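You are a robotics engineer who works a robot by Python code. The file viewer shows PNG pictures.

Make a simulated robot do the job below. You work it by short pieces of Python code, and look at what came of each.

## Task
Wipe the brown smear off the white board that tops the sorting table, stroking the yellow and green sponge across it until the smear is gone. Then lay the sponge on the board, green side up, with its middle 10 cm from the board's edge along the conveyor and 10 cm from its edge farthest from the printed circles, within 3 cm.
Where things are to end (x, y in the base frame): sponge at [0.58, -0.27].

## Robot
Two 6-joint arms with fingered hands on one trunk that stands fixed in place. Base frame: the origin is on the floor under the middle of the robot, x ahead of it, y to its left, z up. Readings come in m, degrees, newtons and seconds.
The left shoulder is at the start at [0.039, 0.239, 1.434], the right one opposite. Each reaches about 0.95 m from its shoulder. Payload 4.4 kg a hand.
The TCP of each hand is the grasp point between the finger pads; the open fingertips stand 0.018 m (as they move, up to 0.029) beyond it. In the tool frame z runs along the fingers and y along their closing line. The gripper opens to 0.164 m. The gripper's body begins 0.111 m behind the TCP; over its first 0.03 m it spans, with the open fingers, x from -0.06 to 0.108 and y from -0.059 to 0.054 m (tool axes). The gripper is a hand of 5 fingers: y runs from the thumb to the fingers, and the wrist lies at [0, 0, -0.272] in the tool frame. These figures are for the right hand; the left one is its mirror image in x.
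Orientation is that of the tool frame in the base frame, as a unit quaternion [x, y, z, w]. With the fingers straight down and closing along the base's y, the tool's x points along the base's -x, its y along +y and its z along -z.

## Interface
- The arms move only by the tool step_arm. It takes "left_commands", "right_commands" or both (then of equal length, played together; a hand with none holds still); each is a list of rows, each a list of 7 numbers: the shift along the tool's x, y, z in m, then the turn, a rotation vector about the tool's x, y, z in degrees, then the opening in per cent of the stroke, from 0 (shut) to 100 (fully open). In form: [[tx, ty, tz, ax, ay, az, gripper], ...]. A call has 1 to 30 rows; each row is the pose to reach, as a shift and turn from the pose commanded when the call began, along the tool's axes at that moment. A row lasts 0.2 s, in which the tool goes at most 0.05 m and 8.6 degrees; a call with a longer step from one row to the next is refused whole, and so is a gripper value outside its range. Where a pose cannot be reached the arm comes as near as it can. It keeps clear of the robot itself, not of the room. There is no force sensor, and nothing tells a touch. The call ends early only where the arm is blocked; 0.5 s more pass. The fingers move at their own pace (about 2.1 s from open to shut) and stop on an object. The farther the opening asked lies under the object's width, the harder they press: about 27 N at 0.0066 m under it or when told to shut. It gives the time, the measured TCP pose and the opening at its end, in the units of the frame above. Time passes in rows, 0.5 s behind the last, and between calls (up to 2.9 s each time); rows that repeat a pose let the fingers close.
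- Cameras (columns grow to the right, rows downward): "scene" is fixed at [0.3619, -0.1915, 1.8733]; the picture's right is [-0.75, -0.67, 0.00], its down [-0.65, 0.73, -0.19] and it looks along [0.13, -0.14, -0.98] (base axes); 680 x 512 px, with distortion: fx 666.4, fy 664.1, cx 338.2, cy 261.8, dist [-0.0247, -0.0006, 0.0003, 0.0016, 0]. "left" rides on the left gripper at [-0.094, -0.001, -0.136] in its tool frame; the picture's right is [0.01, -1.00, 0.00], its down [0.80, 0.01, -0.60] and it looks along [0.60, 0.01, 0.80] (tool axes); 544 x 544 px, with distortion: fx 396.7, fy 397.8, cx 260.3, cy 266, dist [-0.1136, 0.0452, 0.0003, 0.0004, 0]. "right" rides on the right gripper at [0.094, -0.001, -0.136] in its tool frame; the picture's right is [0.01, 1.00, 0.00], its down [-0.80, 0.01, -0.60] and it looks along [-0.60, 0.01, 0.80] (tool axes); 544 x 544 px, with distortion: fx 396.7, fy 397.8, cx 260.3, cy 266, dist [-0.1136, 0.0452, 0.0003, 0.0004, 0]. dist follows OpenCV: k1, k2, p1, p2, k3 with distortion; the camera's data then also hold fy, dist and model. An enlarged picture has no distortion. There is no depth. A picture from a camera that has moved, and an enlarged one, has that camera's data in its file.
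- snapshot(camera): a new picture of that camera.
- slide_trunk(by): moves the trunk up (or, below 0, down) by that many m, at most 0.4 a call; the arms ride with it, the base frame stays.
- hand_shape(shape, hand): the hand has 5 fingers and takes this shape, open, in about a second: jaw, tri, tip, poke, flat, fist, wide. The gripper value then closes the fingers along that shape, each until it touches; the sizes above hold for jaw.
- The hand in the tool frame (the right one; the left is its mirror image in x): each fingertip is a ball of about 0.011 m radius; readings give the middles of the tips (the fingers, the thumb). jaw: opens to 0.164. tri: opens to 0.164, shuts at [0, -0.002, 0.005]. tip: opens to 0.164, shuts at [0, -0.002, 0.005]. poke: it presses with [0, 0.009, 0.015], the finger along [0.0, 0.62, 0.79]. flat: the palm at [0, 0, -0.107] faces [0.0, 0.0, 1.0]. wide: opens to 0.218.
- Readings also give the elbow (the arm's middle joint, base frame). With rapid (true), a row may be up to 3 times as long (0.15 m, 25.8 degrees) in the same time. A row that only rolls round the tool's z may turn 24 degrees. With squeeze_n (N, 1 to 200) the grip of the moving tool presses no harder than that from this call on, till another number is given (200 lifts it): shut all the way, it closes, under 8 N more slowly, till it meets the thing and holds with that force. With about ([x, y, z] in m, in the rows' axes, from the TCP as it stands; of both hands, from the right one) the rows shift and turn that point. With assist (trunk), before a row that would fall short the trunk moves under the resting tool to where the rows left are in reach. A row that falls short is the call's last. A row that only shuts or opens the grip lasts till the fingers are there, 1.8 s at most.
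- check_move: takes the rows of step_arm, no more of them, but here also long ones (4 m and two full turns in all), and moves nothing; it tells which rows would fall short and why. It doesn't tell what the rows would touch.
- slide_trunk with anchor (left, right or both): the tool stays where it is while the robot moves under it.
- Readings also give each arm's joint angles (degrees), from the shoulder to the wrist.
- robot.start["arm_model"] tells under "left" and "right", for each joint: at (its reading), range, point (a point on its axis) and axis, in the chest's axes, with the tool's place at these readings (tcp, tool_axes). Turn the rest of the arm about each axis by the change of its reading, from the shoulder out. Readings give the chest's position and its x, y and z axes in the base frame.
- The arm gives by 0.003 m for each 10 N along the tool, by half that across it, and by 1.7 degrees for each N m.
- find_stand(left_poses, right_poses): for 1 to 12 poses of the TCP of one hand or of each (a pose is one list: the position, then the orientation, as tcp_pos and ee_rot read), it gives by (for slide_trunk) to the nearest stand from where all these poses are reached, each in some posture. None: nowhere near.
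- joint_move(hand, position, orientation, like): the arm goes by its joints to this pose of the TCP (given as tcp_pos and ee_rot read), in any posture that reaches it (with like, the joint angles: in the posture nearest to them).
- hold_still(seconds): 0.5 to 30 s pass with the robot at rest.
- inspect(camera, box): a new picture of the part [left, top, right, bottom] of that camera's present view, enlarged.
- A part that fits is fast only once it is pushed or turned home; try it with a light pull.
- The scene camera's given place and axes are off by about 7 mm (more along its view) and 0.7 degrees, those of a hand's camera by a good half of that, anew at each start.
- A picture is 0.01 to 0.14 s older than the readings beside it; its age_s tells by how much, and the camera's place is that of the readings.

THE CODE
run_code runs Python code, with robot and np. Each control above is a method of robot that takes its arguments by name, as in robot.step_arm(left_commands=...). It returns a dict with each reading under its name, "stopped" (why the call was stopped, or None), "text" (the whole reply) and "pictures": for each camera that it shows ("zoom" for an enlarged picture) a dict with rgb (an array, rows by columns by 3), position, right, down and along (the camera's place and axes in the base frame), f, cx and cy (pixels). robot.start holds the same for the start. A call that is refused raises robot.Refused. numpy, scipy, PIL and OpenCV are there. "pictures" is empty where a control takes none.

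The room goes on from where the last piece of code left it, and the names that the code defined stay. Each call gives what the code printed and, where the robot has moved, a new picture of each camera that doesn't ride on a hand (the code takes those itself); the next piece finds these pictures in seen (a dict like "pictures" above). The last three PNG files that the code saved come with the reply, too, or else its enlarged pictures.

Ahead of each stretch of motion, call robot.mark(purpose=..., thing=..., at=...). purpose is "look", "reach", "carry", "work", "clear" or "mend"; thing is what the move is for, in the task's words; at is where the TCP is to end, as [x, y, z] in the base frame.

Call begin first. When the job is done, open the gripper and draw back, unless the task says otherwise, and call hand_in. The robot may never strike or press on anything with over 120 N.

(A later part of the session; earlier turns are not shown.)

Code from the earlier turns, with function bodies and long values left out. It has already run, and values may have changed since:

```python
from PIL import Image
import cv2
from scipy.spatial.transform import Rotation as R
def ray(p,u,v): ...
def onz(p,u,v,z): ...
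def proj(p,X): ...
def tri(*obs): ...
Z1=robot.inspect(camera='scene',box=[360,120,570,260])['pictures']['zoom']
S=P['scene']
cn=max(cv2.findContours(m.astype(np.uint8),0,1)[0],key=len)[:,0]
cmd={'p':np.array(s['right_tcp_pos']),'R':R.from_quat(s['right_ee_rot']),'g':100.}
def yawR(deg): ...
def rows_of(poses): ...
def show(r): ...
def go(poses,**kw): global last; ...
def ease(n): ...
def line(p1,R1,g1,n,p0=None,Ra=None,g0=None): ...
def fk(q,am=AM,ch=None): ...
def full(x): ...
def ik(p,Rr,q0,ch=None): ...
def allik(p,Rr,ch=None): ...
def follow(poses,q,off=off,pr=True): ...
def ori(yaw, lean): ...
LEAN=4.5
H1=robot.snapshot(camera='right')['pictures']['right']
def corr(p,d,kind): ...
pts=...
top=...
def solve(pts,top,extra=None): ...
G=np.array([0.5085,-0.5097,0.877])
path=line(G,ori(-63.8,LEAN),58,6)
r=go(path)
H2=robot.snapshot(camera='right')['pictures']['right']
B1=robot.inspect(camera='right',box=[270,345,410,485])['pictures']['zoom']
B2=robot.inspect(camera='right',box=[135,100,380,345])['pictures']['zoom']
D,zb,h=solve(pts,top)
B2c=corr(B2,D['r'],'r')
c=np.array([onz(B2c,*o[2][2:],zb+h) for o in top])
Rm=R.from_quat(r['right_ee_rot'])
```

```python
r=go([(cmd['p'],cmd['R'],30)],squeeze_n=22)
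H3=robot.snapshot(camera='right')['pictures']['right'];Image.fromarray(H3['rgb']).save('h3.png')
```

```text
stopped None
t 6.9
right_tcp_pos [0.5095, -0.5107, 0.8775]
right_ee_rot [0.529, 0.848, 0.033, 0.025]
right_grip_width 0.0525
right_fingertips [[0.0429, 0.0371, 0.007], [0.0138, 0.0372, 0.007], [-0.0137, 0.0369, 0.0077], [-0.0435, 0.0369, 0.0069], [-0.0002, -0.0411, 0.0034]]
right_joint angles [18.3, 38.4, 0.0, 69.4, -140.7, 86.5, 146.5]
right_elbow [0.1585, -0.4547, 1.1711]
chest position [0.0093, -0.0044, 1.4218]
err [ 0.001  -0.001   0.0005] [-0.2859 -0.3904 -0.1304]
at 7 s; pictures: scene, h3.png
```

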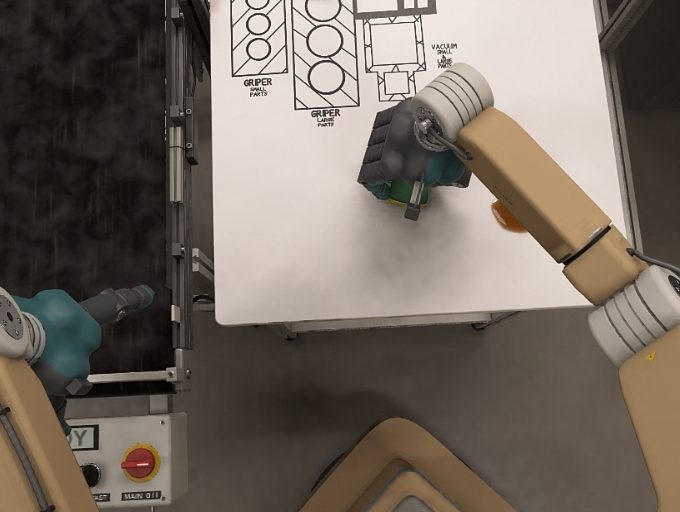

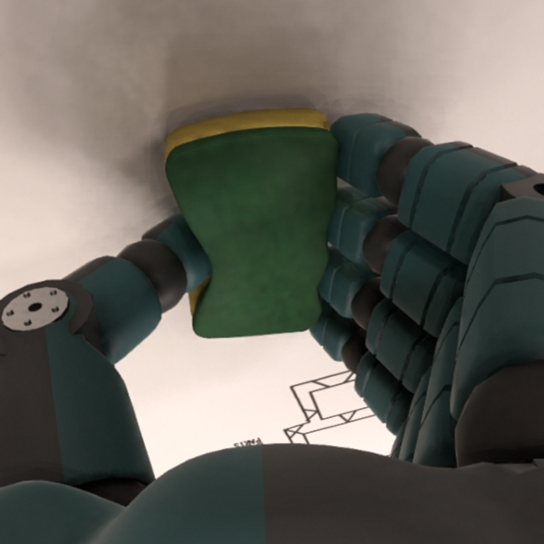

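```python
ZB=0.853
Z1c=corr(Z1,D['s'],'s');Sc=corr(S,D['s'],'s')
smear=np.array([onz(Z1c,*p,ZB) for p in cn[::4]])
ey=np.array([np.cos(np.radians(26.2)),np.sin(np.radians(26.2)),0]); ex=np.array([-ey[1],ey[0],0])
a=smear@ex;b=smear@ey
C=ex*(a.min()+a.max())/2+ey*(b.min()+b.max())/2
print(C,'width',a.max()-a.min(),'len',b.max()-b.min())
print('check with hand cam',onz(corr(H1,D['r'],'r'),59,152,ZB),onz(Z1c,422,311,ZB))
E={n:onz(Sc,*uv,ZB) for n,uv in dict(L1=(210.5,20),L2=(216,305),B1=(240,323.5),B2=(600,304),R1=(632,280),R2=(593,10)).items()}
print(E)
def dl(p,a,b): d=(b-a)[:2]/np.linalg.norm((b-a)[:2]); v=(np.array(p)[:2]-a[:2]); return abs(d[0]*v[1]-d[1]*v[0])
for p in (C,[0.58,-0.27]): print(dl(p,E['L1'],E['L2']),dl(p,E['B1'],E['B2']),dl(p,E['R1'],E['R2']))
print('sponge offset from TCP',(c.mean(0)-G)@ex,(c.mean(0)-G)@ey,'G rel C',(G-C)@ex,(G-C)@ey)
```

```text
[ 0.3472 -0.5854  0.    ] width 0.07561018909776718 len 0.08861345306958118
check with hand cam [ 0.3862 -0.5662  0.853 ] [ 0.3841 -0.5588  0.853 ]
{'L1': array([ 0.9422, -0.4992,  0.853 ]), 'L2': array([ 0.5987, -0.1569,  0.853 ]), 'B1': array([ 0.5515, -0.1609,  0.853 ]), 'B2': array([ 0.1608, -0.5505,  0.853 ]), 'R1': array([ 0.1467, -0.6132,  0.853 ]), 'R2': array([ 0.4736, -0.9405,  0.853 ])}
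0.4810235186923533 0.15638335809952159 0.16148794451642656
0.09331658950337937 0.09741437520393798 0.5490651918716983
sponge offset from TCP 0.0003617840708334383 -0.0016881303716401834 G rel C -0.003287251459617018 0.178122931305654
at 7 s; pictures: none, as the robot has not moved
```

```python
RW=ori(-63.8,LEAN); GR=30
def W(a,b,z): p=C+ex*a+ey*b; return np.array([p[0],p[1],z])
ZP=0.874
poses=[]
for b,z in [(0.176,0.885),(0.163,0.896),(0.140,0.899),(0.115,0.893),(0.097,0.881),(0.088,ZP)]:
    poses.append((W(0,b,z),RW,GR))
for b in [0.076,0.058,0.038,0.018,-0.002,-0.022,-0.042,-0.059,-0.070,-0.075]:
    poses.append((W(0,b,ZP),RW,GR))
print(robot.check_move(right_commands=rows_of(poses))['text'].split('\n')[0])
robot.mark(purpose='work',thing='wipe the brown smear with the sponge',at=poses[-1][0].tolist())
r=go(poses)
H4=robot.snapshot(camera='right')['pictures']['right'];Image.fromarray(H4['rgb']).save('h4.png')
```

```text
every row is in reach
stopped None
t 10.8
right_tcp_pos [0.2811, -0.6204, 0.8734]
right_ee_rot [0.528, 0.848, 0.035, 0.025]
right_grip_width 0.046
right_fingertips [[0.0431, 0.0346, 0.0072], [0.0136, 0.0341, 0.0068], [-0.0144, 0.0338, 0.007], [-0.0434, 0.0348, 0.0071], [-0.0011, -0.039, 0.0041]]
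right_joint angles [-20.4, 63.9, 0.0, 89.0, -112.3, 65.4, 145.8]
right_elbow [-0.0416, -0.5574, 1.2739]
chest position [0.0063, -0.0052, 1.4234]
err [ 0.0012 -0.0019 -0.0006] [-0.094  -0.5155 -0.0285]
at 11 s; pictures: scene, h4.png
```

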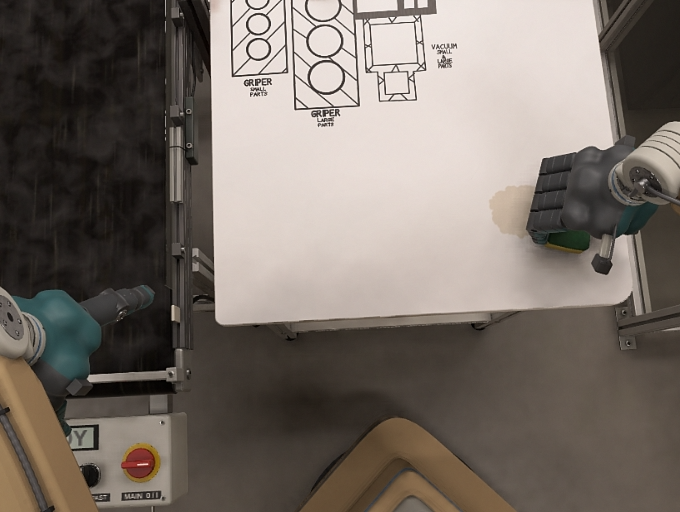

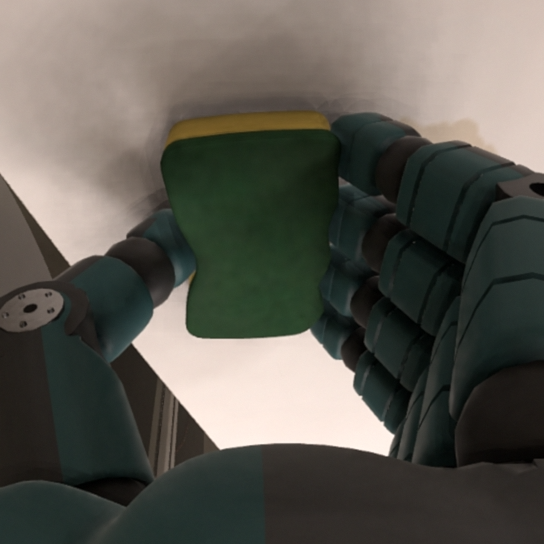

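```python
Rm=R.from_quat(r['right_ee_rot']);T=np.array(r['right_tcp_pos'])+Rm.apply(r['right_fingertips']);print(T)
im=H4['rgb'].copy()
for u,v in proj(H4,T): cv2.circle(im,(int(u),int(v)),3,(255,0,0),-1)
Image.fromarray(np.hstack([H3['rgb'][80:400,:440],im[80:400,:440]])).resize((1760,640)).save('cmp.png')
z=robot.inspect(camera='scene',box=[470,150,640,290])['pictures']['zoom'];Image.fromarray(z['rgb']).save('z.png')
```

```text
[[ 0.2936 -0.5663  0.869 ]
 [ 0.3061 -0.593   0.8695]
 [ 0.3182 -0.6182  0.8694]
 [ 0.3319 -0.6438  0.8695]
 [ 0.247  -0.6384  0.866 ]]
at 11 s; pictures: cmp.png, z.png
```

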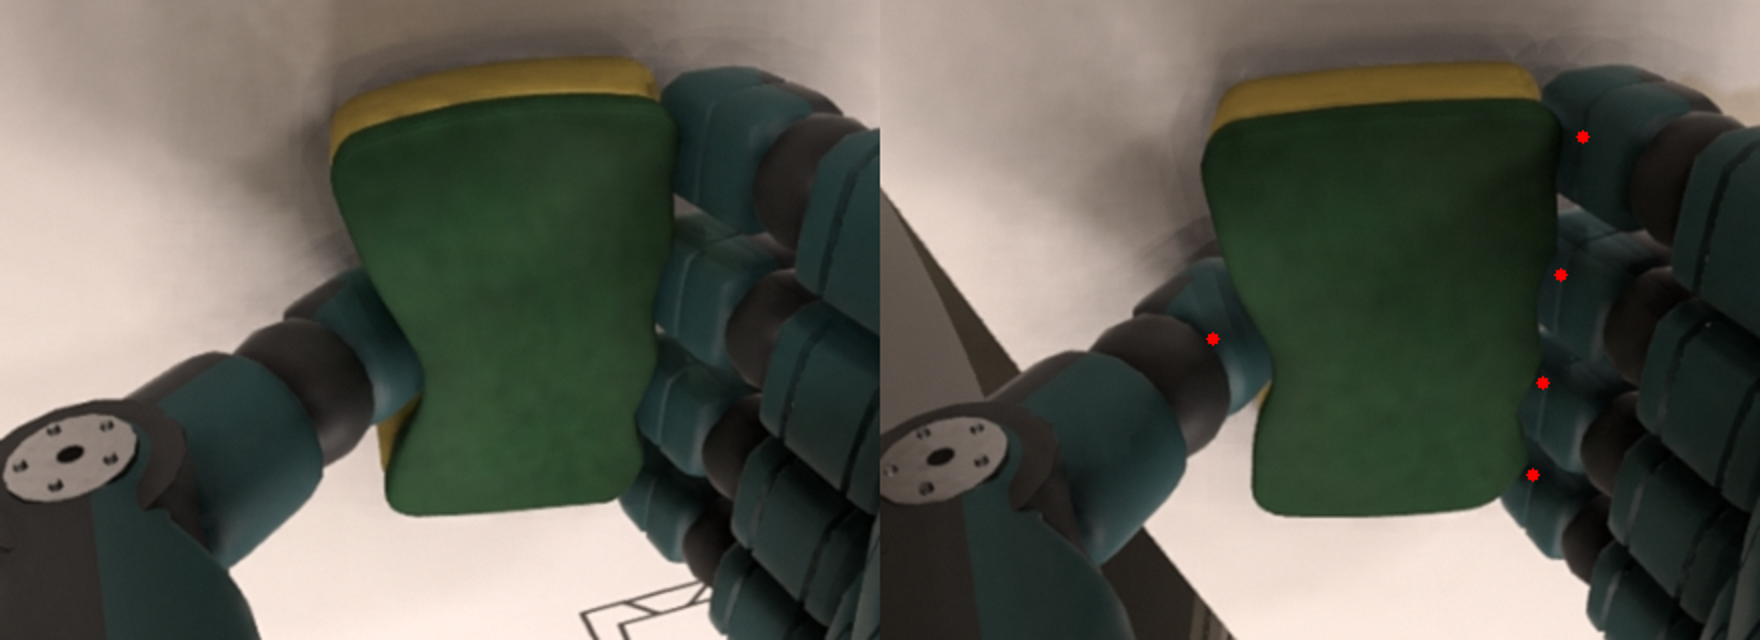

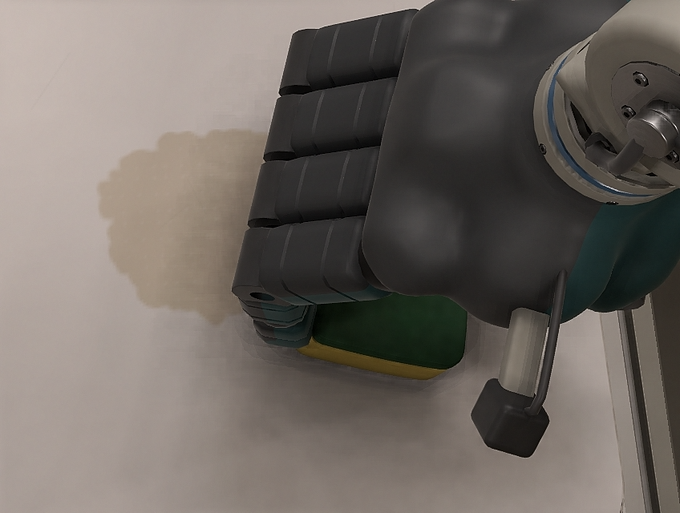

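```python
def stroke(a0,b0,a1,b1,n,z=ZP):
    return [(W(a0+(a1-a0)*e,b0+(b1-b0)*e,z),RW,GR) for e in ease(n)]
poses=stroke(0,-0.075,0,0.088,11)
robot.mark(purpose='work',thing='wipe the brown smear with the sponge',at=poses[-1][0].tolist())
r=go(poses)
H5=robot.snapshot(camera='right')['pictures']['right']
im=H5['rgb'].copy()
Image.fromarray(im).save('h5.png')
for u,v in proj(corr(H5,D['r'],'r'),smear[::2]): cv2.circle(im,(int(u),int(v)),1,(255,0,0),-1)
Image.fromarray(im).save('h5o.png')
```

```text
stopped None
t 13.3
right_tcp_pos [0.4248, -0.5489, 0.8725]
right_ee_rot [0.529, 0.848, 0.03, 0.025]
right_grip_width 0.0467
right_fingertips [[0.0431, 0.0346, 0.0072], [0.0136, 0.0341, 0.0068], [-0.0144, 0.0338, 0.007], [-0.0434, 0.0348, 0.0071], [-0.0005, -0.0395, 0.0035]]
right_joint angles [4.5, 46.8, 0.0, 80.6, -131.5, 83.3, 148.2]
right_elbow [0.0784, -0.4995, 1.1817]
chest position [0.0085, -0.0056, 1.423]
err [-0.0014 -0.0024 -0.0015] [-0.5775 -0.209  -0.1375]
at 13 s; pictures: scene, h5.png, h5o.png
```

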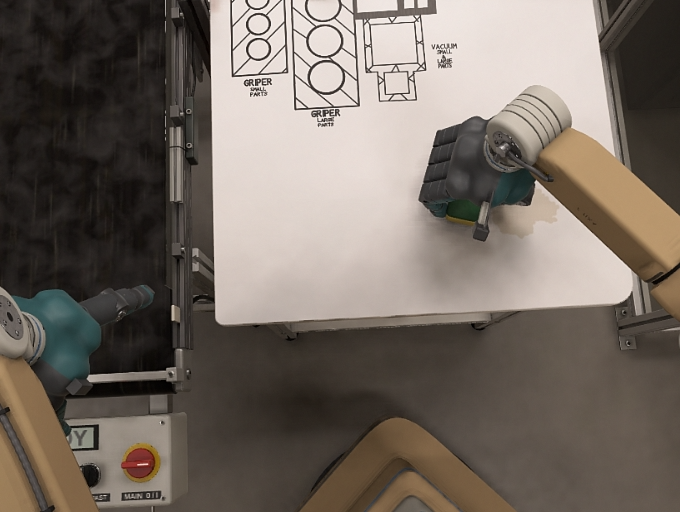

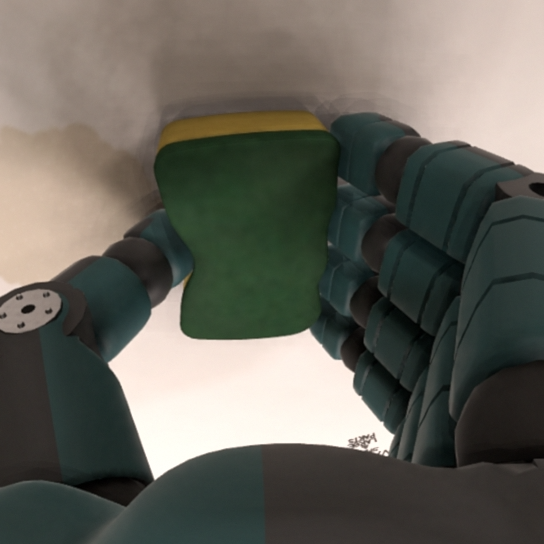

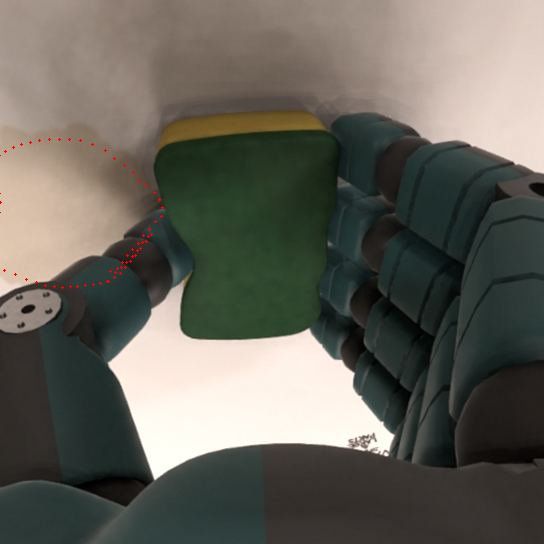

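```python
z1=z
z2=robot.inspect(camera='scene',box=[470,150,640,290])['pictures']['zoom']
def chroma(p):
    im=cv2.GaussianBlur(p['rgb'].astype(float),(0,0),2)+1
    return np.log(im[...,0]/im[...,2])
def grid(p,k='s'):
    pc=corr(p,D[k],k); ch=chroma(p)
    bs=np.arange(-0.09,0.091,0.01)
    print('     ',' '.join('%4d'%round(b*100) for b in bs))
    for a in np.arange(-0.06,0.061,0.01):
        uv=proj(pc,[W(a,b,ZB) for b in bs]).round().astype(int)
        print('%4d '%round(a*100),' '.join('%4d'%round(100*ch[v,u]) if 0<=v<ch.shape[0] and 0<=u<ch.shape[1] else '   .' for u,v in uv))
grid(z1);grid(z2)
Image.fromarray(np.hstack([z1['rgb'],z2['rgb']])).save('z.png')
```

```text
-9   -8   -7   -6   -5   -4   -3   -2   -1    0    1    2    3    4    5    6    7    8    9
  -6     7    7    8    2    5    4    4    9   10   11   11   10   10   10   11   10   10   10   11
  -5     6    8    8    3    3    6    4    9   10   11   11   11   11   10   11   11   10   10   11
  -4     6    6    7    2    3    3    6    9   23   22   11   11   11   11   10   10   11   10   10
  -3     5    4    5    3    4    4    5    9   24   22   22   21   13   11   10   11   11   10   11
  -2     4    5    6    3    5    5    3   10   25   23   22   21   22   14   10   10   11   11   11
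  -1     5    6    8    4    3    3    5    9   25   24   23   22   22   22   10   11   11   10   11
   0     7    8   11    3    4    3    3    9   25   24   23   22   22   21   14   10   11   11   11
   1    11    9    7    7    5    4    4   10   25   24   24   23   23   20   11   10   11   11   10
   2    -4    7    6   -5   10    9    7    9   25   25   23   23   22   15   10   10   11   10    .
   3     0    8   11   16  -14  -18   -3   18   26   24   24   23   23   11   10   11   11   11    .
   4    76   65   36   31   -6  -27   12   14   25   23   23   22   11   11   11   11   11   11    .
   5    16   15   16   16   16   14   14   14   13   11   11   11   11   11   11   12   11   11    .
   6    18   19   19   18   16   16   15   14   13   11   11   11   11   11   11   11   11    .    .
        -9   -8   -7   -6   -5   -4   -3   -2   -1    0    1    2    3    4    5    6    7    8    9
  -6    58   62   62   62   62   36   10   33   58  -43  -37    5   -3  -21    5   19    6    8    7
  -5    63   63   63   62   62   62   62   11  -11  -39  -42  -26  -42  -25    7    7    8    7    6
  -4    63   62   63   62   62   21   11   19    7  -38  -43  -40  -42  -29    7    7    6    5    6
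  -3    63   64   63   59   11   18   22   22   14  -41  -30  -42  -44  -33    7    6    5    4    5
  -2    62   63   11   14   21   22   22   22   15  -13  -38  -49  -43  -38    6    6    6    6    4
  -1    21   11   11   11   21   22   21   21   18   14  -14  -34  -39  -39    9    6    6    6    4
   0    11   11   11   18   21   21   21   21   22   22   23   24   16  -41   10   10   10   11    6
   1    11   11   10   11   13   11   18   22   22   23   24   25   28   28   16   15   11   -1   -1
   2    10   10   10   10   10   10   11   21   22   23   25   27   31   24   16    9   -5    3    .
   3    11   11   10   11   10   11   12   22   24   25   26   27   30   18   16   13    3    4    .
   4    11   11   11   11   11   11   11   12   25   25   26   27   16   14   15    9   90   81    .
   5    11   11   11   11   11   11   11   12   14   15   15   15   16   13   10   12   15   15    .
   6    11   11   11   11   11   11   11   12   14   14   15   16   16   16   12   12   19    .    .
at 13 s; pictures: z.png
```

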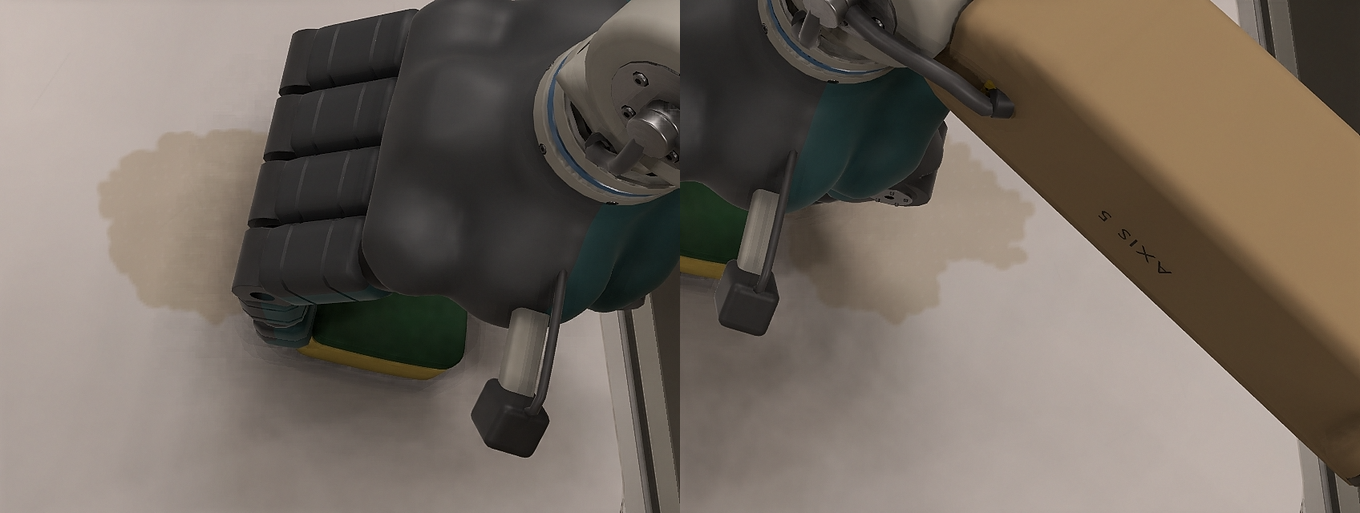

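```python
RW=ori(-63.8,2.5); GR=25; ZP=0.8725
poses=stroke(0,0.088,0.002,-0.085,10,ZP)+stroke(0.002,-0.085,0.002,0.080,10,ZP)+stroke(0.002,0.080,0.002,-0.085,10,ZP)
poses[0]=(poses[0][0]+[0,0,0.001],ori(-63.8,3.5),GR)
print(robot.check_move(right_commands=rows_of(poses))['text'].split('\n')[0])
robot.mark(purpose='work',thing='wipe the brown smear with the sponge',at=poses[-1][0].tolist())
r=go(poses)
H6=robot.snapshot(camera='right')['pictures']['right'];Image.fromarray(H6['rgb']).save('h6.png')
z3=robot.inspect(camera='scene',box=[470,150,640,290])['pictures']['zoom'];Image.fromarray(z3['rgb']).save('z.png')
grid(z3)
```

```text
every row is in reach
stopped None
t 19.6
right_tcp_pos [0.2725, -0.6214, 0.8726]
right_ee_rot [0.528, 0.849, 0.021, 0.014]
right_grip_width 0.0412
right_fingertips [[0.0429, 0.0317, 0.0077], [0.0142, 0.0317, 0.0067], [-0.0139, 0.032, 0.007], [-0.0429, 0.0325, 0.007], [0.0002, -0.0375, 0.0042]]
right_joint angles [-20.4, 63.8, 0.0, 88.9, -113.3, 67.2, 145.9]
right_elbow [-0.0436, -0.5608, 1.2739]
chest position [0.0086, -0.0047, 1.4214]
err [ 0.0024 -0.0003  0.0001] [ 0.0906 -0.3909  0.0424]
        -9   -8   -7   -6   -5   -4   -3   -2   -1    0    1    2    3    4    5    6    7    8    9
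  -6     5    7    9    3    4    4    7   11   10   11   11   10   10   10   10   11   10   10   11
  -5     7    9    9    4    5    3    8   10   10   11   11   10   10   10   11   11   11   11   11
  -4     7    7    9    4    3    5    8   17   18   17   11   11   10   10   10   11   11   11   10
  -3     5    6    7    4    3    3    8   19   17   17   17   17   12   11   11   11   11   11   11
  -2     5    4    8    6    4    3    7   20   18   17   17   17   17   13   11   11   11   11   11
  -1     5    6    7    4    2    6    8   20   19   18   17   17   17   17   11   10   11   11   11
   0     8    9    7    5    4    4   14   20   19   17   17   17   17   17   13   11   11   11   10
   1    13   19    4    5    4    4    8   21   20   18   18   17   18   17   10   10   11   11   11
   2     5    4  -14   14   10    6    7   21   19   19   17   18   18   14   11   11   10   10    .
   3     5    9   14  -15   -1  -10   14   20   19   18   18   18   18   11   11   11   11   10    .
   4     7    6    4  -22   -4   12   13   13   19   18   17   17   11   11   11   11   11   11    .
   5    27   42   75   35    6   13   13   13   11   11   11   11   11   11   11   11   11   11    .
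   6    19   19   18   17   15   15   14   13   11   11   11   11   11   11   11   11   11    .    .
at 20 s; pictures: scene, h6.png, z.png
```

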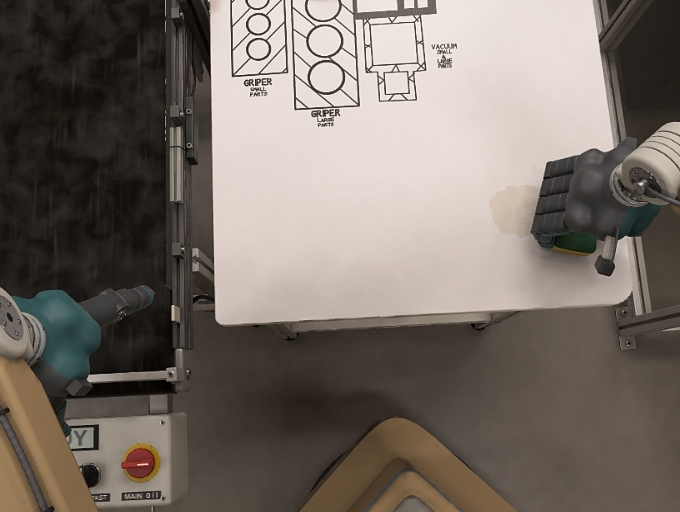

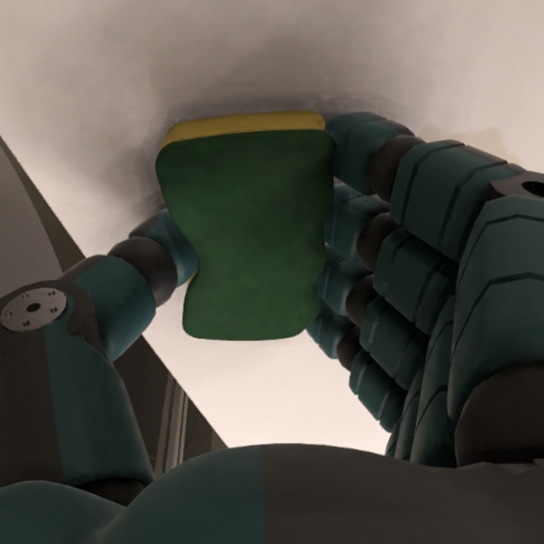

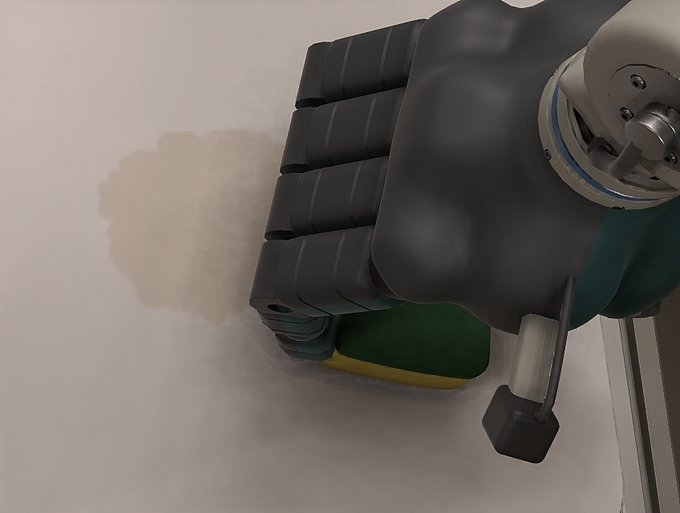

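```python
ZP=0.8715
poses=stroke(0.002,-0.085,0.002,0.080,10,ZP)+stroke(0.002,0.080,0.002,-0.088,10,ZP)+stroke(0.002,-0.088,0.002,0.080,10,ZP)
robot.mark(purpose='work',thing='wipe the brown smear with the sponge',at=poses[-1][0].tolist())
r=go(poses)
H7=robot.snapshot(camera='right')['pictures']['right'];Image.fromarray(H7['rgb']).save('h7.png')
z4=robot.inspect(camera='scene',box=[470,150,640,290])['pictures']['zoom'];Image.fromarray(z4['rgb']).save('z.png')
grid(z4)
```

```text
stopped None
t 26.0
right_tcp_pos [0.4174, -0.549, 0.8734]
right_ee_rot [0.526, 0.85, 0.017, 0.013]
right_grip_width 0.041
right_fingertips [[0.0434, 0.031, 0.0075], [0.0142, 0.0318, 0.0076], [-0.0142, 0.0313, 0.0078], [-0.0427, 0.0316, 0.0078], [0.0004, -0.0384, 0.0042]]
right_joint angles [4.8, 46.3, 0.0, 80.6, -132.9, 85.5, 148.3]
right_elbow [0.0776, -0.4975, 1.1811]
chest position [0.0088, -0.005, 1.4212]
err [-0.0007 -0.0007  0.0019] [-0.2427 -0.0544  0.2943]
        -9   -8   -7   -6   -5   -4   -3   -2   -1    0    1    2    3    4    5    6    7    8    9
  -6    54   58   60   62   64   63    9   10   15   13  -25   15   19   20    7   11    9   10    6
  -5    60   62   62   62   62   63   62   62  -22  -43  -39  -30  -43    4   11    7    7    7    7
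  -4    64   63   63   62   62   63   15   14  -13  -42  -43  -38  -42  -27    6    7    7    6    6
  -3    64   63   64   64   43   14   15   15   -5  -40  -35  -36  -43  -28    7    7    6    6    4
  -2    64   64   62   12   14   15   15   15   16  -35  -34  -29  -43  -30    7    5    6    6    4
  -1    64   13   11   11   14   15   15   15   18   11  -40  -39  -42  -36    9    6    7    6    5
   0    10   11   10   14   15   15   15   15   15   16   17   -3  -21  -48    8    8    8    9    6
   1    10   10   10   11   12   11   14   15   15   16   18   18   21  -11   16   14   12    7   11
   2    10   10   10   10   11   11   11   15   15   16   19   23   23    2   16   -4    1    3    .
   3    11   11   11   10   11   11   11   15   15   18   20   23   24   -1   16    1    2    4    .
   4    11   11   11   11   11   10   11   12   18   19   19   20   16   74   15    7    6    6    .
   5    11   11   11   11   11   11   11   13   15   15   15   15   16    9    9   13   62   82    .
   6    11   11   11   11   11   11   12   13   15   14   16   15   16   12   12   12   19    .    .
at 26 s; pictures: scene, h7.png, z.png
```

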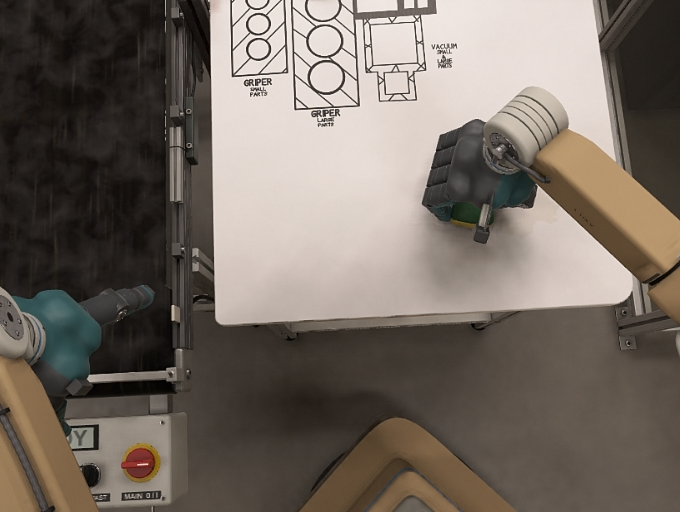

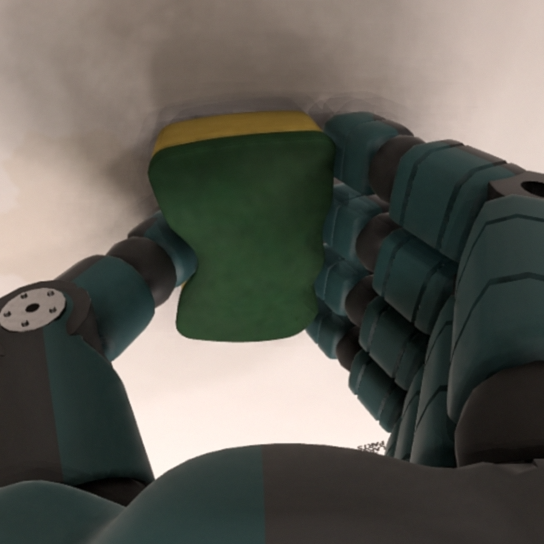

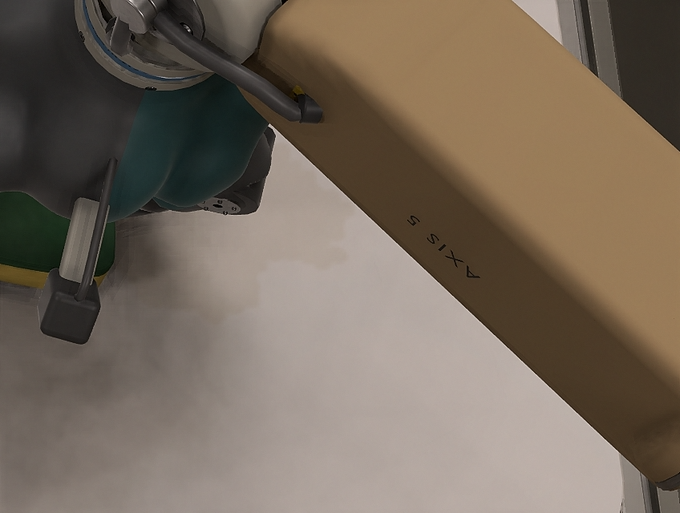

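```python
poses=stroke(0.002,0.080,0.002,-0.088,10,ZP)+stroke(0.002,-0.088,0.002,0.080,10,ZP)+stroke(0.002,0.080,0.002,-0.088,10,ZP)
robot.mark(purpose='work',thing='wipe the brown smear with the sponge',at=poses[-1][0].tolist())
r=go(poses)
H8=robot.snapshot(camera='right')['pictures']['right'];Image.fromarray(H8['rgb']).save('h8.png')
z5=robot.inspect(camera='scene',box=[470,150,640,290])['pictures']['zoom'];Image.fromarray(z5['rgb']).save('z.png')
grid(z5)
def cimg(p,lo=0.07,hi=0.2): return (np.clip((chroma(p)-lo)/(hi-lo),0,1)*255).astype(np.uint8)
Image.fromarray(np.hstack([cimg(z4),cimg(z5)])).save('c.png')
```

```text
stopped None
t 32.4
right_tcp_pos [0.2719, -0.6209, 0.8718]
right_ee_rot [0.527, 0.849, 0.021, 0.015]
right_grip_width 0.0403
right_fingertips [[0.0431, 0.0327, 0.0065], [0.0139, 0.0321, 0.0073], [-0.0142, 0.0323, 0.0072], [-0.0437, 0.0324, 0.0069], [0.0006, -0.0365, 0.0034]]
right_joint angles [-20.5, 63.7, 0.0, 89.2, -113.6, 67.1, 146.1]
right_elbow [-0.0449, -0.5579, 1.2733]
chest position [0.0074, -0.0051, 1.4218]
err [0.0045 0.0016 0.0003] [ 0.0288 -0.4905  0.1376]
        -9   -8   -7   -6   -5   -4   -3   -2   -1    0    1    2    3    4    5    6    7    8    9
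  -6     5    7    9    4    4    4   11   11   11   10   10   11   10   10   10   11   11   11   11
  -5     8    8    9    5    5    4    7   10   11   10   11   11   10   10   11   10   11   10   11
  -4     8    7    9    4    2    5    8   12   13   12   11   11   10   11   11   10   10   10   11
  -3     6    5    8    4    3    5   15   13   12   12   12   12   11   10   11   10   11   10   11
  -2     4    4    8    5    4    4    8   14   13   12   13   12   13   11   10   10   11   11   11
  -1     5    5    8    3    6    6    9   15   13   13   12   13   12   12   10   10   11   11   11
   0     8    9    9    5    4    3   17   14   13   13   12   12   13   12   11   10   11   11   11
   1    11   15    5    5    4    4    8   15   13   13   13   13   13   12   10   10   11   11   11
   2     3    0   -2   10    8    5    7   15   13   13   13   13   13   11   10   11   10   10    .
   3     6    9   14  -13   -8    6   13   14   13   13   13   13   13   11   11   11   11   11    .
   4     5    7    4  -24  -17   10   13   13   13   13   12   13   11   11   11   11   11   11    .
   5    49   73   98   30   -5   13   13   13   11   11   11   11   11   11   11   12   11   11    .
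   6    19   19   18   16   16   15   14   13   11   11   11   11   11   11   11   11   11    .    .
at 32 s; pictures: scene, h8.png, z.png, c.png
```

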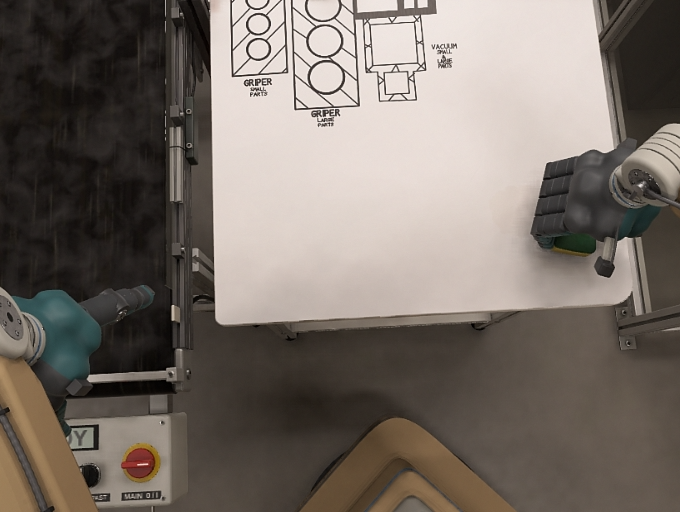

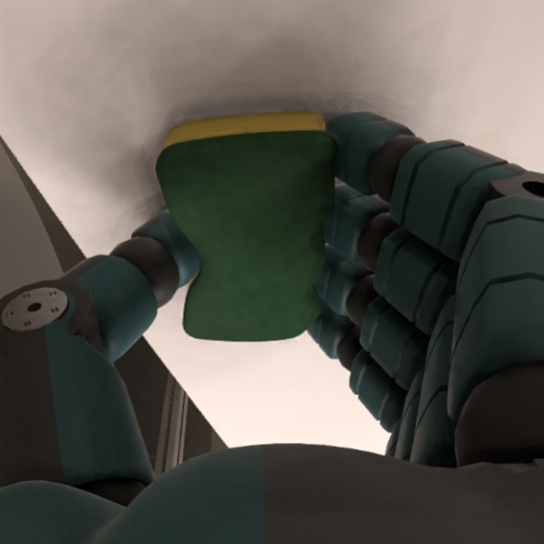

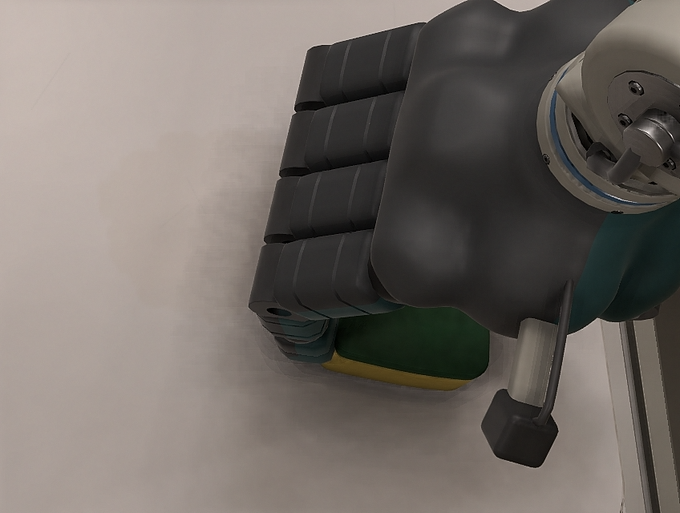

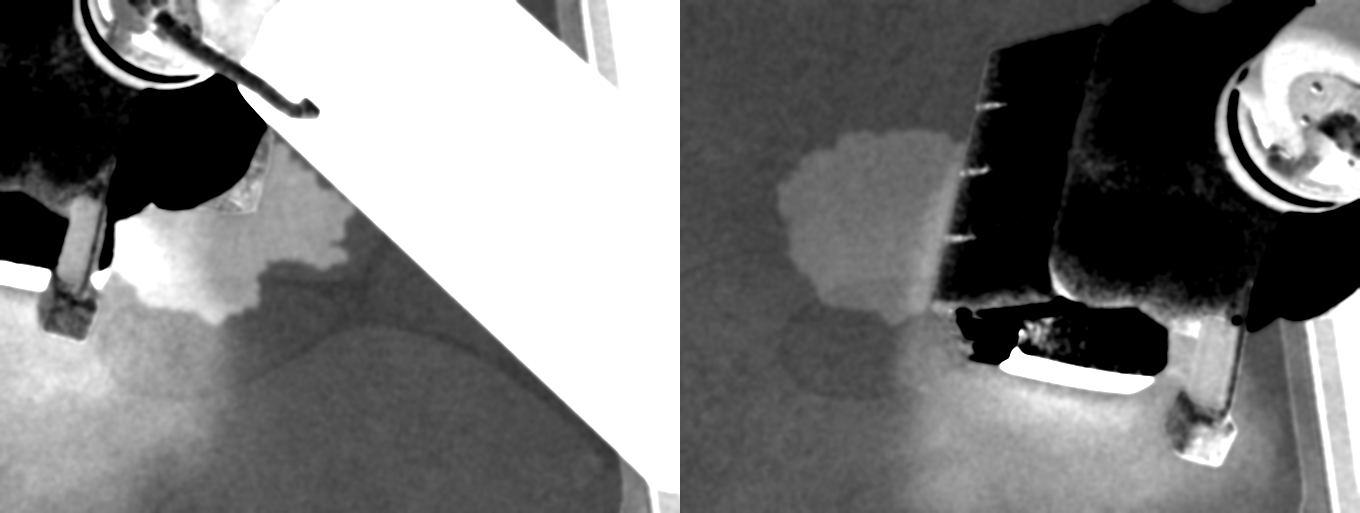

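```python
poses=stroke(0.002,-0.088,0.002,0.080,10,ZP)+stroke(0.002,0.080,0.002,-0.088,10,ZP)+stroke(0.002,-0.088,0.002,0.088,10,ZP)
robot.mark(purpose='work',thing='wipe the brown smear with the sponge',at=poses[-1][0].tolist())
r=go(poses)
H9=robot.snapshot(camera='right')['pictures']['right'];Image.fromarray(H9['rgb']).save('h9.png')
z6=robot.inspect(camera='scene',box=[470,150,640,290])['pictures']['zoom'];Image.fromarray(z6['rgb']).save('z.png')
grid(z6)
Image.fromarray(np.hstack([cimg(z6,0.08,0.17),cimg(H9,0.08,0.28)[:513]])).save('c.png')
```

```text
stopped None
t 38.6
right_tcp_pos [0.4252, -0.5478, 0.8721]
right_ee_rot [0.528, 0.849, 0.018, 0.013]
right_grip_width 0.041
right_fingertips [[0.0423, 0.0312, 0.0068], [0.0135, 0.0306, 0.0076], [-0.014, 0.0304, 0.0064], [-0.0423, 0.0314, 0.0065], [0.0003, -0.0388, 0.004]]
right_joint angles [6.1, 45.6, 0.0, 79.4, -133.7, 85.8, 147.9]
right_elbow [0.0836, -0.4932, 1.1794]
chest position [0.0079, -0.0064, 1.4217]
err [-0.0001 -0.0031  0.0006] [-0.1406 -0.112   0.0405]
        -9   -8   -7   -6   -5   -4   -3   -2   -1    0    1    2    3    4    5    6    7    8    9
  -6    54   55   57   62   63   61   64   11   10   38  -22  -23   21   -1    6  -28   20    8    7
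  -5    57   59   63   63   63   63   63   62   60  -27  -44  -43  -31  -43    4    7    9    8    7
  -4    64   64   64   64   63   62   62   13   12  -21  -44  -44  -36  -41  -10    7    6    5    6
  -3    63   64   62   64   64   27   13   13   14  -17  -38  -33  -34  -45  -20    6    7    5    6
  -2    63   62   64   57   13   13   13   13   16   14  -33  -36  -22  -42  -26    6    6    6    5
  -1    63   63   12   11   13   12   13   13   14   14   12  -37  -28  -42  -33    7    7    6    6
   0    25   11   11   11   13   13   13   13   13   13   13   15   15  -20  -46    8    9    9    8
   1    11   10   10   11   11   11   13   13   13   13   14   15   16   18   -4   16   12   10    0
   2    10   10   10   10   10   10   10   13   13   13   15   17   20   20    5   16   -5    6    .
   3    11   11   10   10   11   11   11   12   13   14   17   18   20   18   10   16   -2    7    .
   4    11   11   11   11   11   11   11   11   14   16   17   17   16   15   24   14   40   45    .
   5    11   11   11   11   11   11   11   12   13   15   15   15   16   16    9    9   13   19    .
   6    11   11   11   11   11   11   11   12   13   14   14   16   16   16   12    9   15    .    .
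at 39 s; pictures: scene, h9.png, z.png, c.png
```

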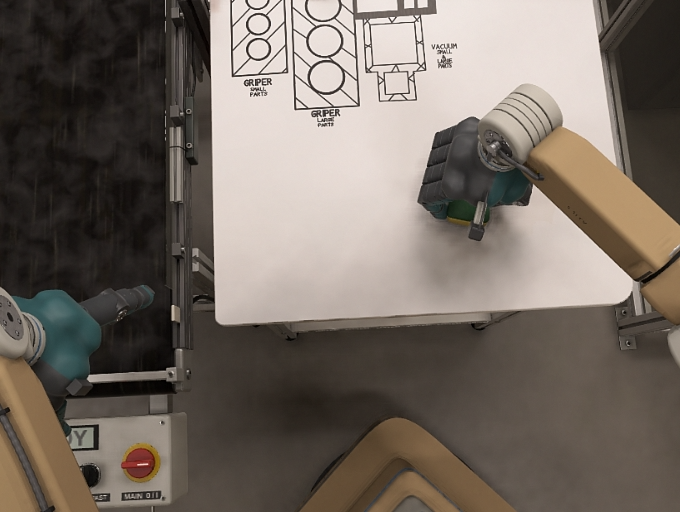

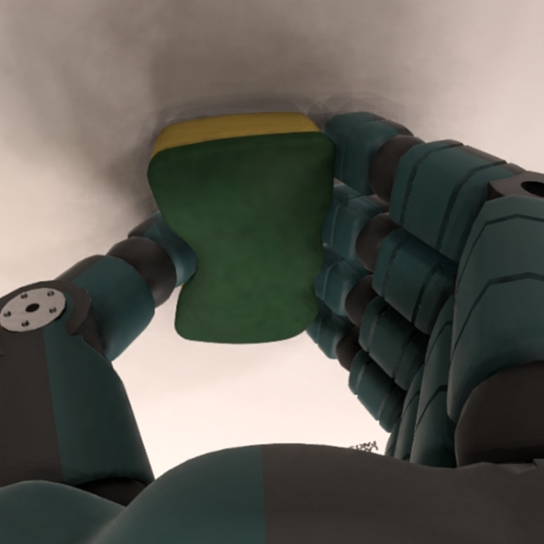

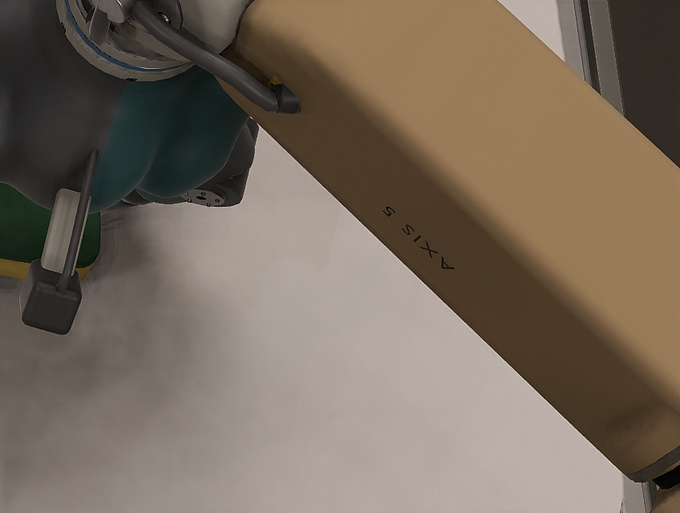

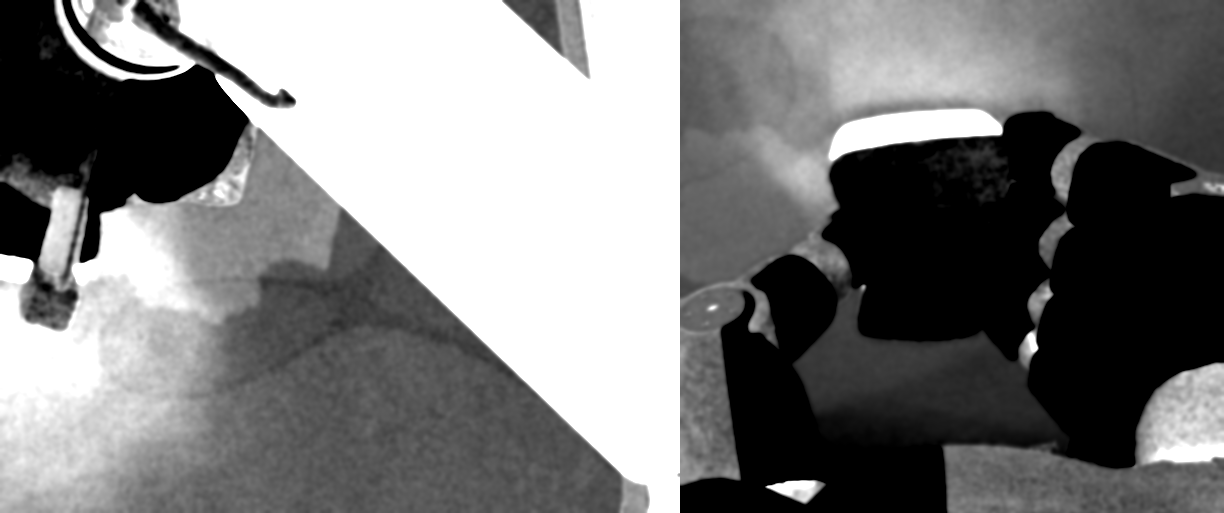

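```python
poses=stroke(0.002,0.088,0.002,-0.085,11,ZP)+stroke(0.002,-0.085,0.002,0.088,11,ZP)
robot.mark(purpose='work',thing='wipe the brown smear with the sponge',at=poses[-1][0].tolist())
r=go(poses)
H10=robot.snapshot(camera='right')['pictures']['right'];Image.fromarray(H10['rgb']).save('h10.png')
z7=robot.inspect(camera='scene',box=[470,150,640,290])['pictures']['zoom'];Image.fromarray(z7['rgb']).save('z.png')
grid(z7)
Image.fromarray(np.hstack([cimg(z7,0.08,0.19),cimg(H10,0.12,0.28)[:513]])).save('c.png')
```

```text
stopped None
t 43.5
right_tcp_pos [0.4253, -0.5476, 0.8727]
right_ee_rot [0.528, 0.849, 0.018, 0.013]
right_grip_width 0.0413
right_fingertips [[0.0423, 0.0312, 0.0068], [0.0135, 0.0306, 0.0076], [-0.014, 0.0304, 0.0064], [-0.0423, 0.0314, 0.0065], [0.0001, -0.0397, 0.0043]]
right_joint angles [6.2, 45.5, 0.0, 79.4, -133.7, 85.8, 148.0]
right_elbow [0.088, -0.4944, 1.1816]
chest position [0.0077, -0.0064, 1.4217]
err [-0.     -0.0029  0.0012] [-0.1406 -0.112   0.0405]
        -9   -8   -7   -6   -5   -4   -3   -2   -1    0    1    2    3    4    5    6    7    8    9
  -6    54   54   57   59   63   63   63   10   10   18   26  -28   20    6   16  -15   17    8    8
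  -5    57   59   63   63   63   63   62   63   63  -23  -41  -41  -27  -44   -8    7    8    8    8
  -4    64   64   63   63   63   62   62   16   13  -16  -41  -42  -35  -41  -29    7    7    6    6
  -3    63   64   63   63   63   54   13   13   13  -11  -40  -34  -33  -44  -29    6    6    6    5
  -2    65   62   64   63   13   13   13   13   14   13  -33  -36  -29  -44  -32    7    6    5    4
  -1    62   63   16   11   13   13   13   13   13   14   14  -36  -36  -43  -35    9    7    7    6
   0    52   11   11   11   13   12   13   13   13   13   13   15   13  -15  -48    8    8    9    7
   1    11   11   10   11   11   11   12   13   13   13   13   16   16   18   -6   16   12   12    4
   2    10   10   10   10   10   10   10   12   13   13   15   17   20   18    0   16   -5    2    .
   3    11   11   10   10   10   11   11   13   13   13   16   18   20   19    0   16    4    4    .
   4    11   11   11   11   11   10   11   11   14   16   17   18   16   15   61   15   13   30    .
   5    11   11   11   11   11   11   11   11   13   15   15   15   16   16    9    8   13   24    .
   6    11   11   11   11   11   11   11   11   13   14   14   16   16   16   12   11   13    .    .
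at 43 s; pictures: scene, h10.png, z.png, c.png
```

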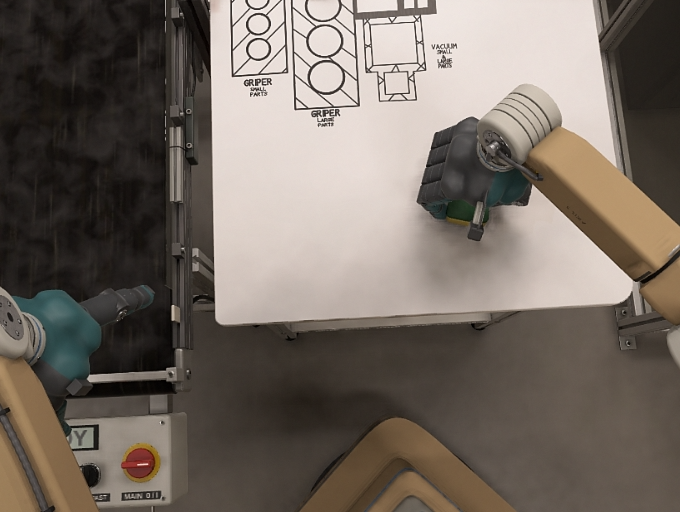

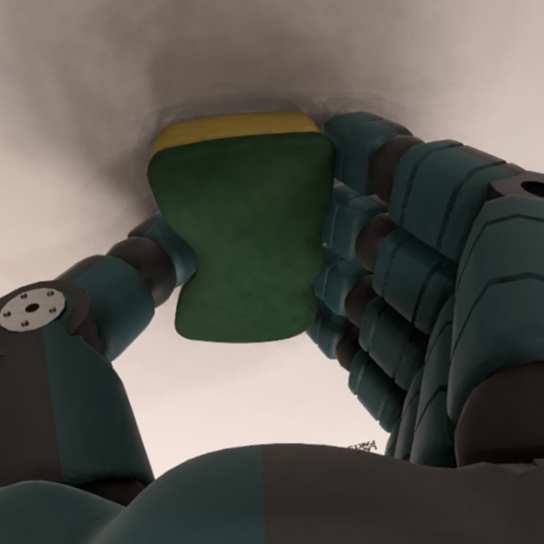

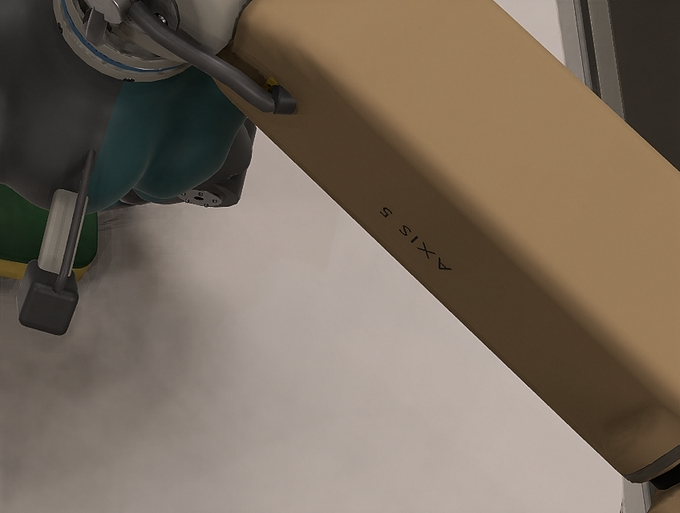

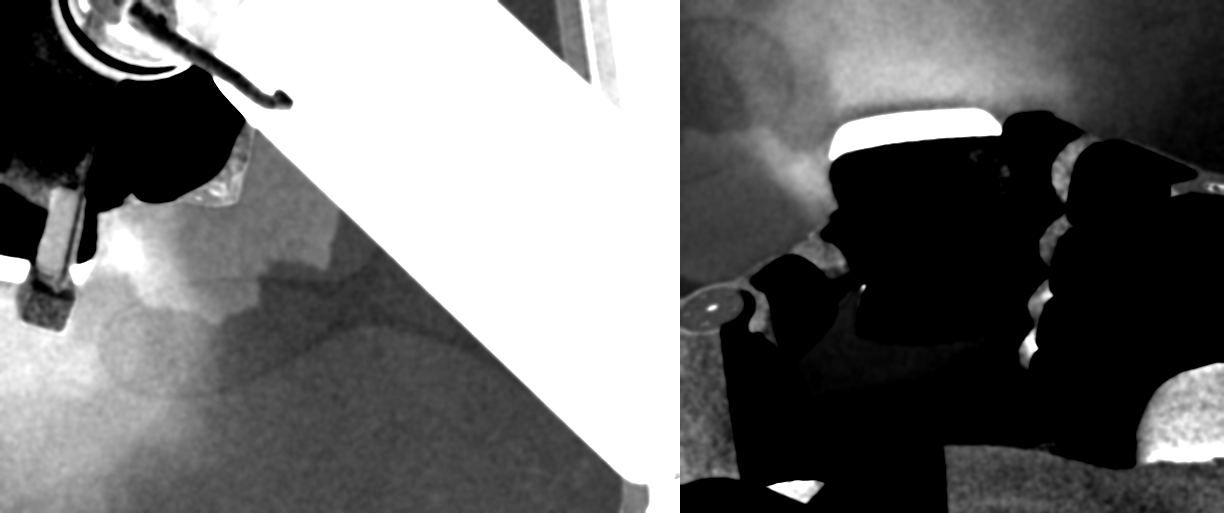

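```python
def rect(p,k='s',sig=2):
    pc=corr(p,D[k],k)
    bs=np.arange(-0.09,0.09,0.0004);As=np.arange(-0.06,0.06,0.0004)
    Bm,Am=np.meshgrid(bs,As)
    X=C[None]+Am.reshape(-1,1)*ex+Bm.reshape(-1,1)*ey;X[:,2]=ZB
    uv=proj(pc,X).reshape(*Am.shape,2).astype(np.float32)
    ch=cv2.remap(chroma(p).astype(np.float32),uv[...,0],uv[...,1],cv2.INTER_LINEAR)
    return ch
def tile(ch,lo,hi):
    t=(np.clip((ch-lo)/(hi-lo),0,1)*255).astype(np.uint8)
    for b in np.arange(-0.08,0.09,0.02): t[:6,int((b+0.09)/0.0004)]=128
    return t
Image.fromarray(np.vstack([np.hstack([tile(rect(z1),.09,.27),tile(rect(z3),.09,.21),tile(rect(z5),.09,.16)]),np.hstack([tile(rect(z2),.09,.27),tile(rect(z4),.09,.18),tile(rect(z6),.09,.16)]),np.hstack([tile(rect(z7),.09,.16),tile(rect(z7)-rect(z6),-.02,.02),tile(rect(z7)-rect(z4),-.06,.02)])])).save('c.png')
for zz in (z2,z4,z6,z7):
    ch=rect(zz); f=lambda a0,a1,b0,b1: ch[int((a0+.06)/.0004):int((a1+.06)/.0004),int((b0+.09)/.0004):int((b1+.09)/.0004)].mean()*100
    print(round(f(-.015,0,-.045,-.03),2),round(f(-.01,.0,-.062,-.058),2),round(f(0.0,.01,-.085,-.072),2),round(f(.025,.035,-.06,-.04),2))
```

```text
21.33 11.8 10.54 10.62
15.13 11.34 10.55 10.59
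12.8 10.92 10.56 10.62
12.83 10.88 10.48 10.55
at 43 s; pictures: c.png
```

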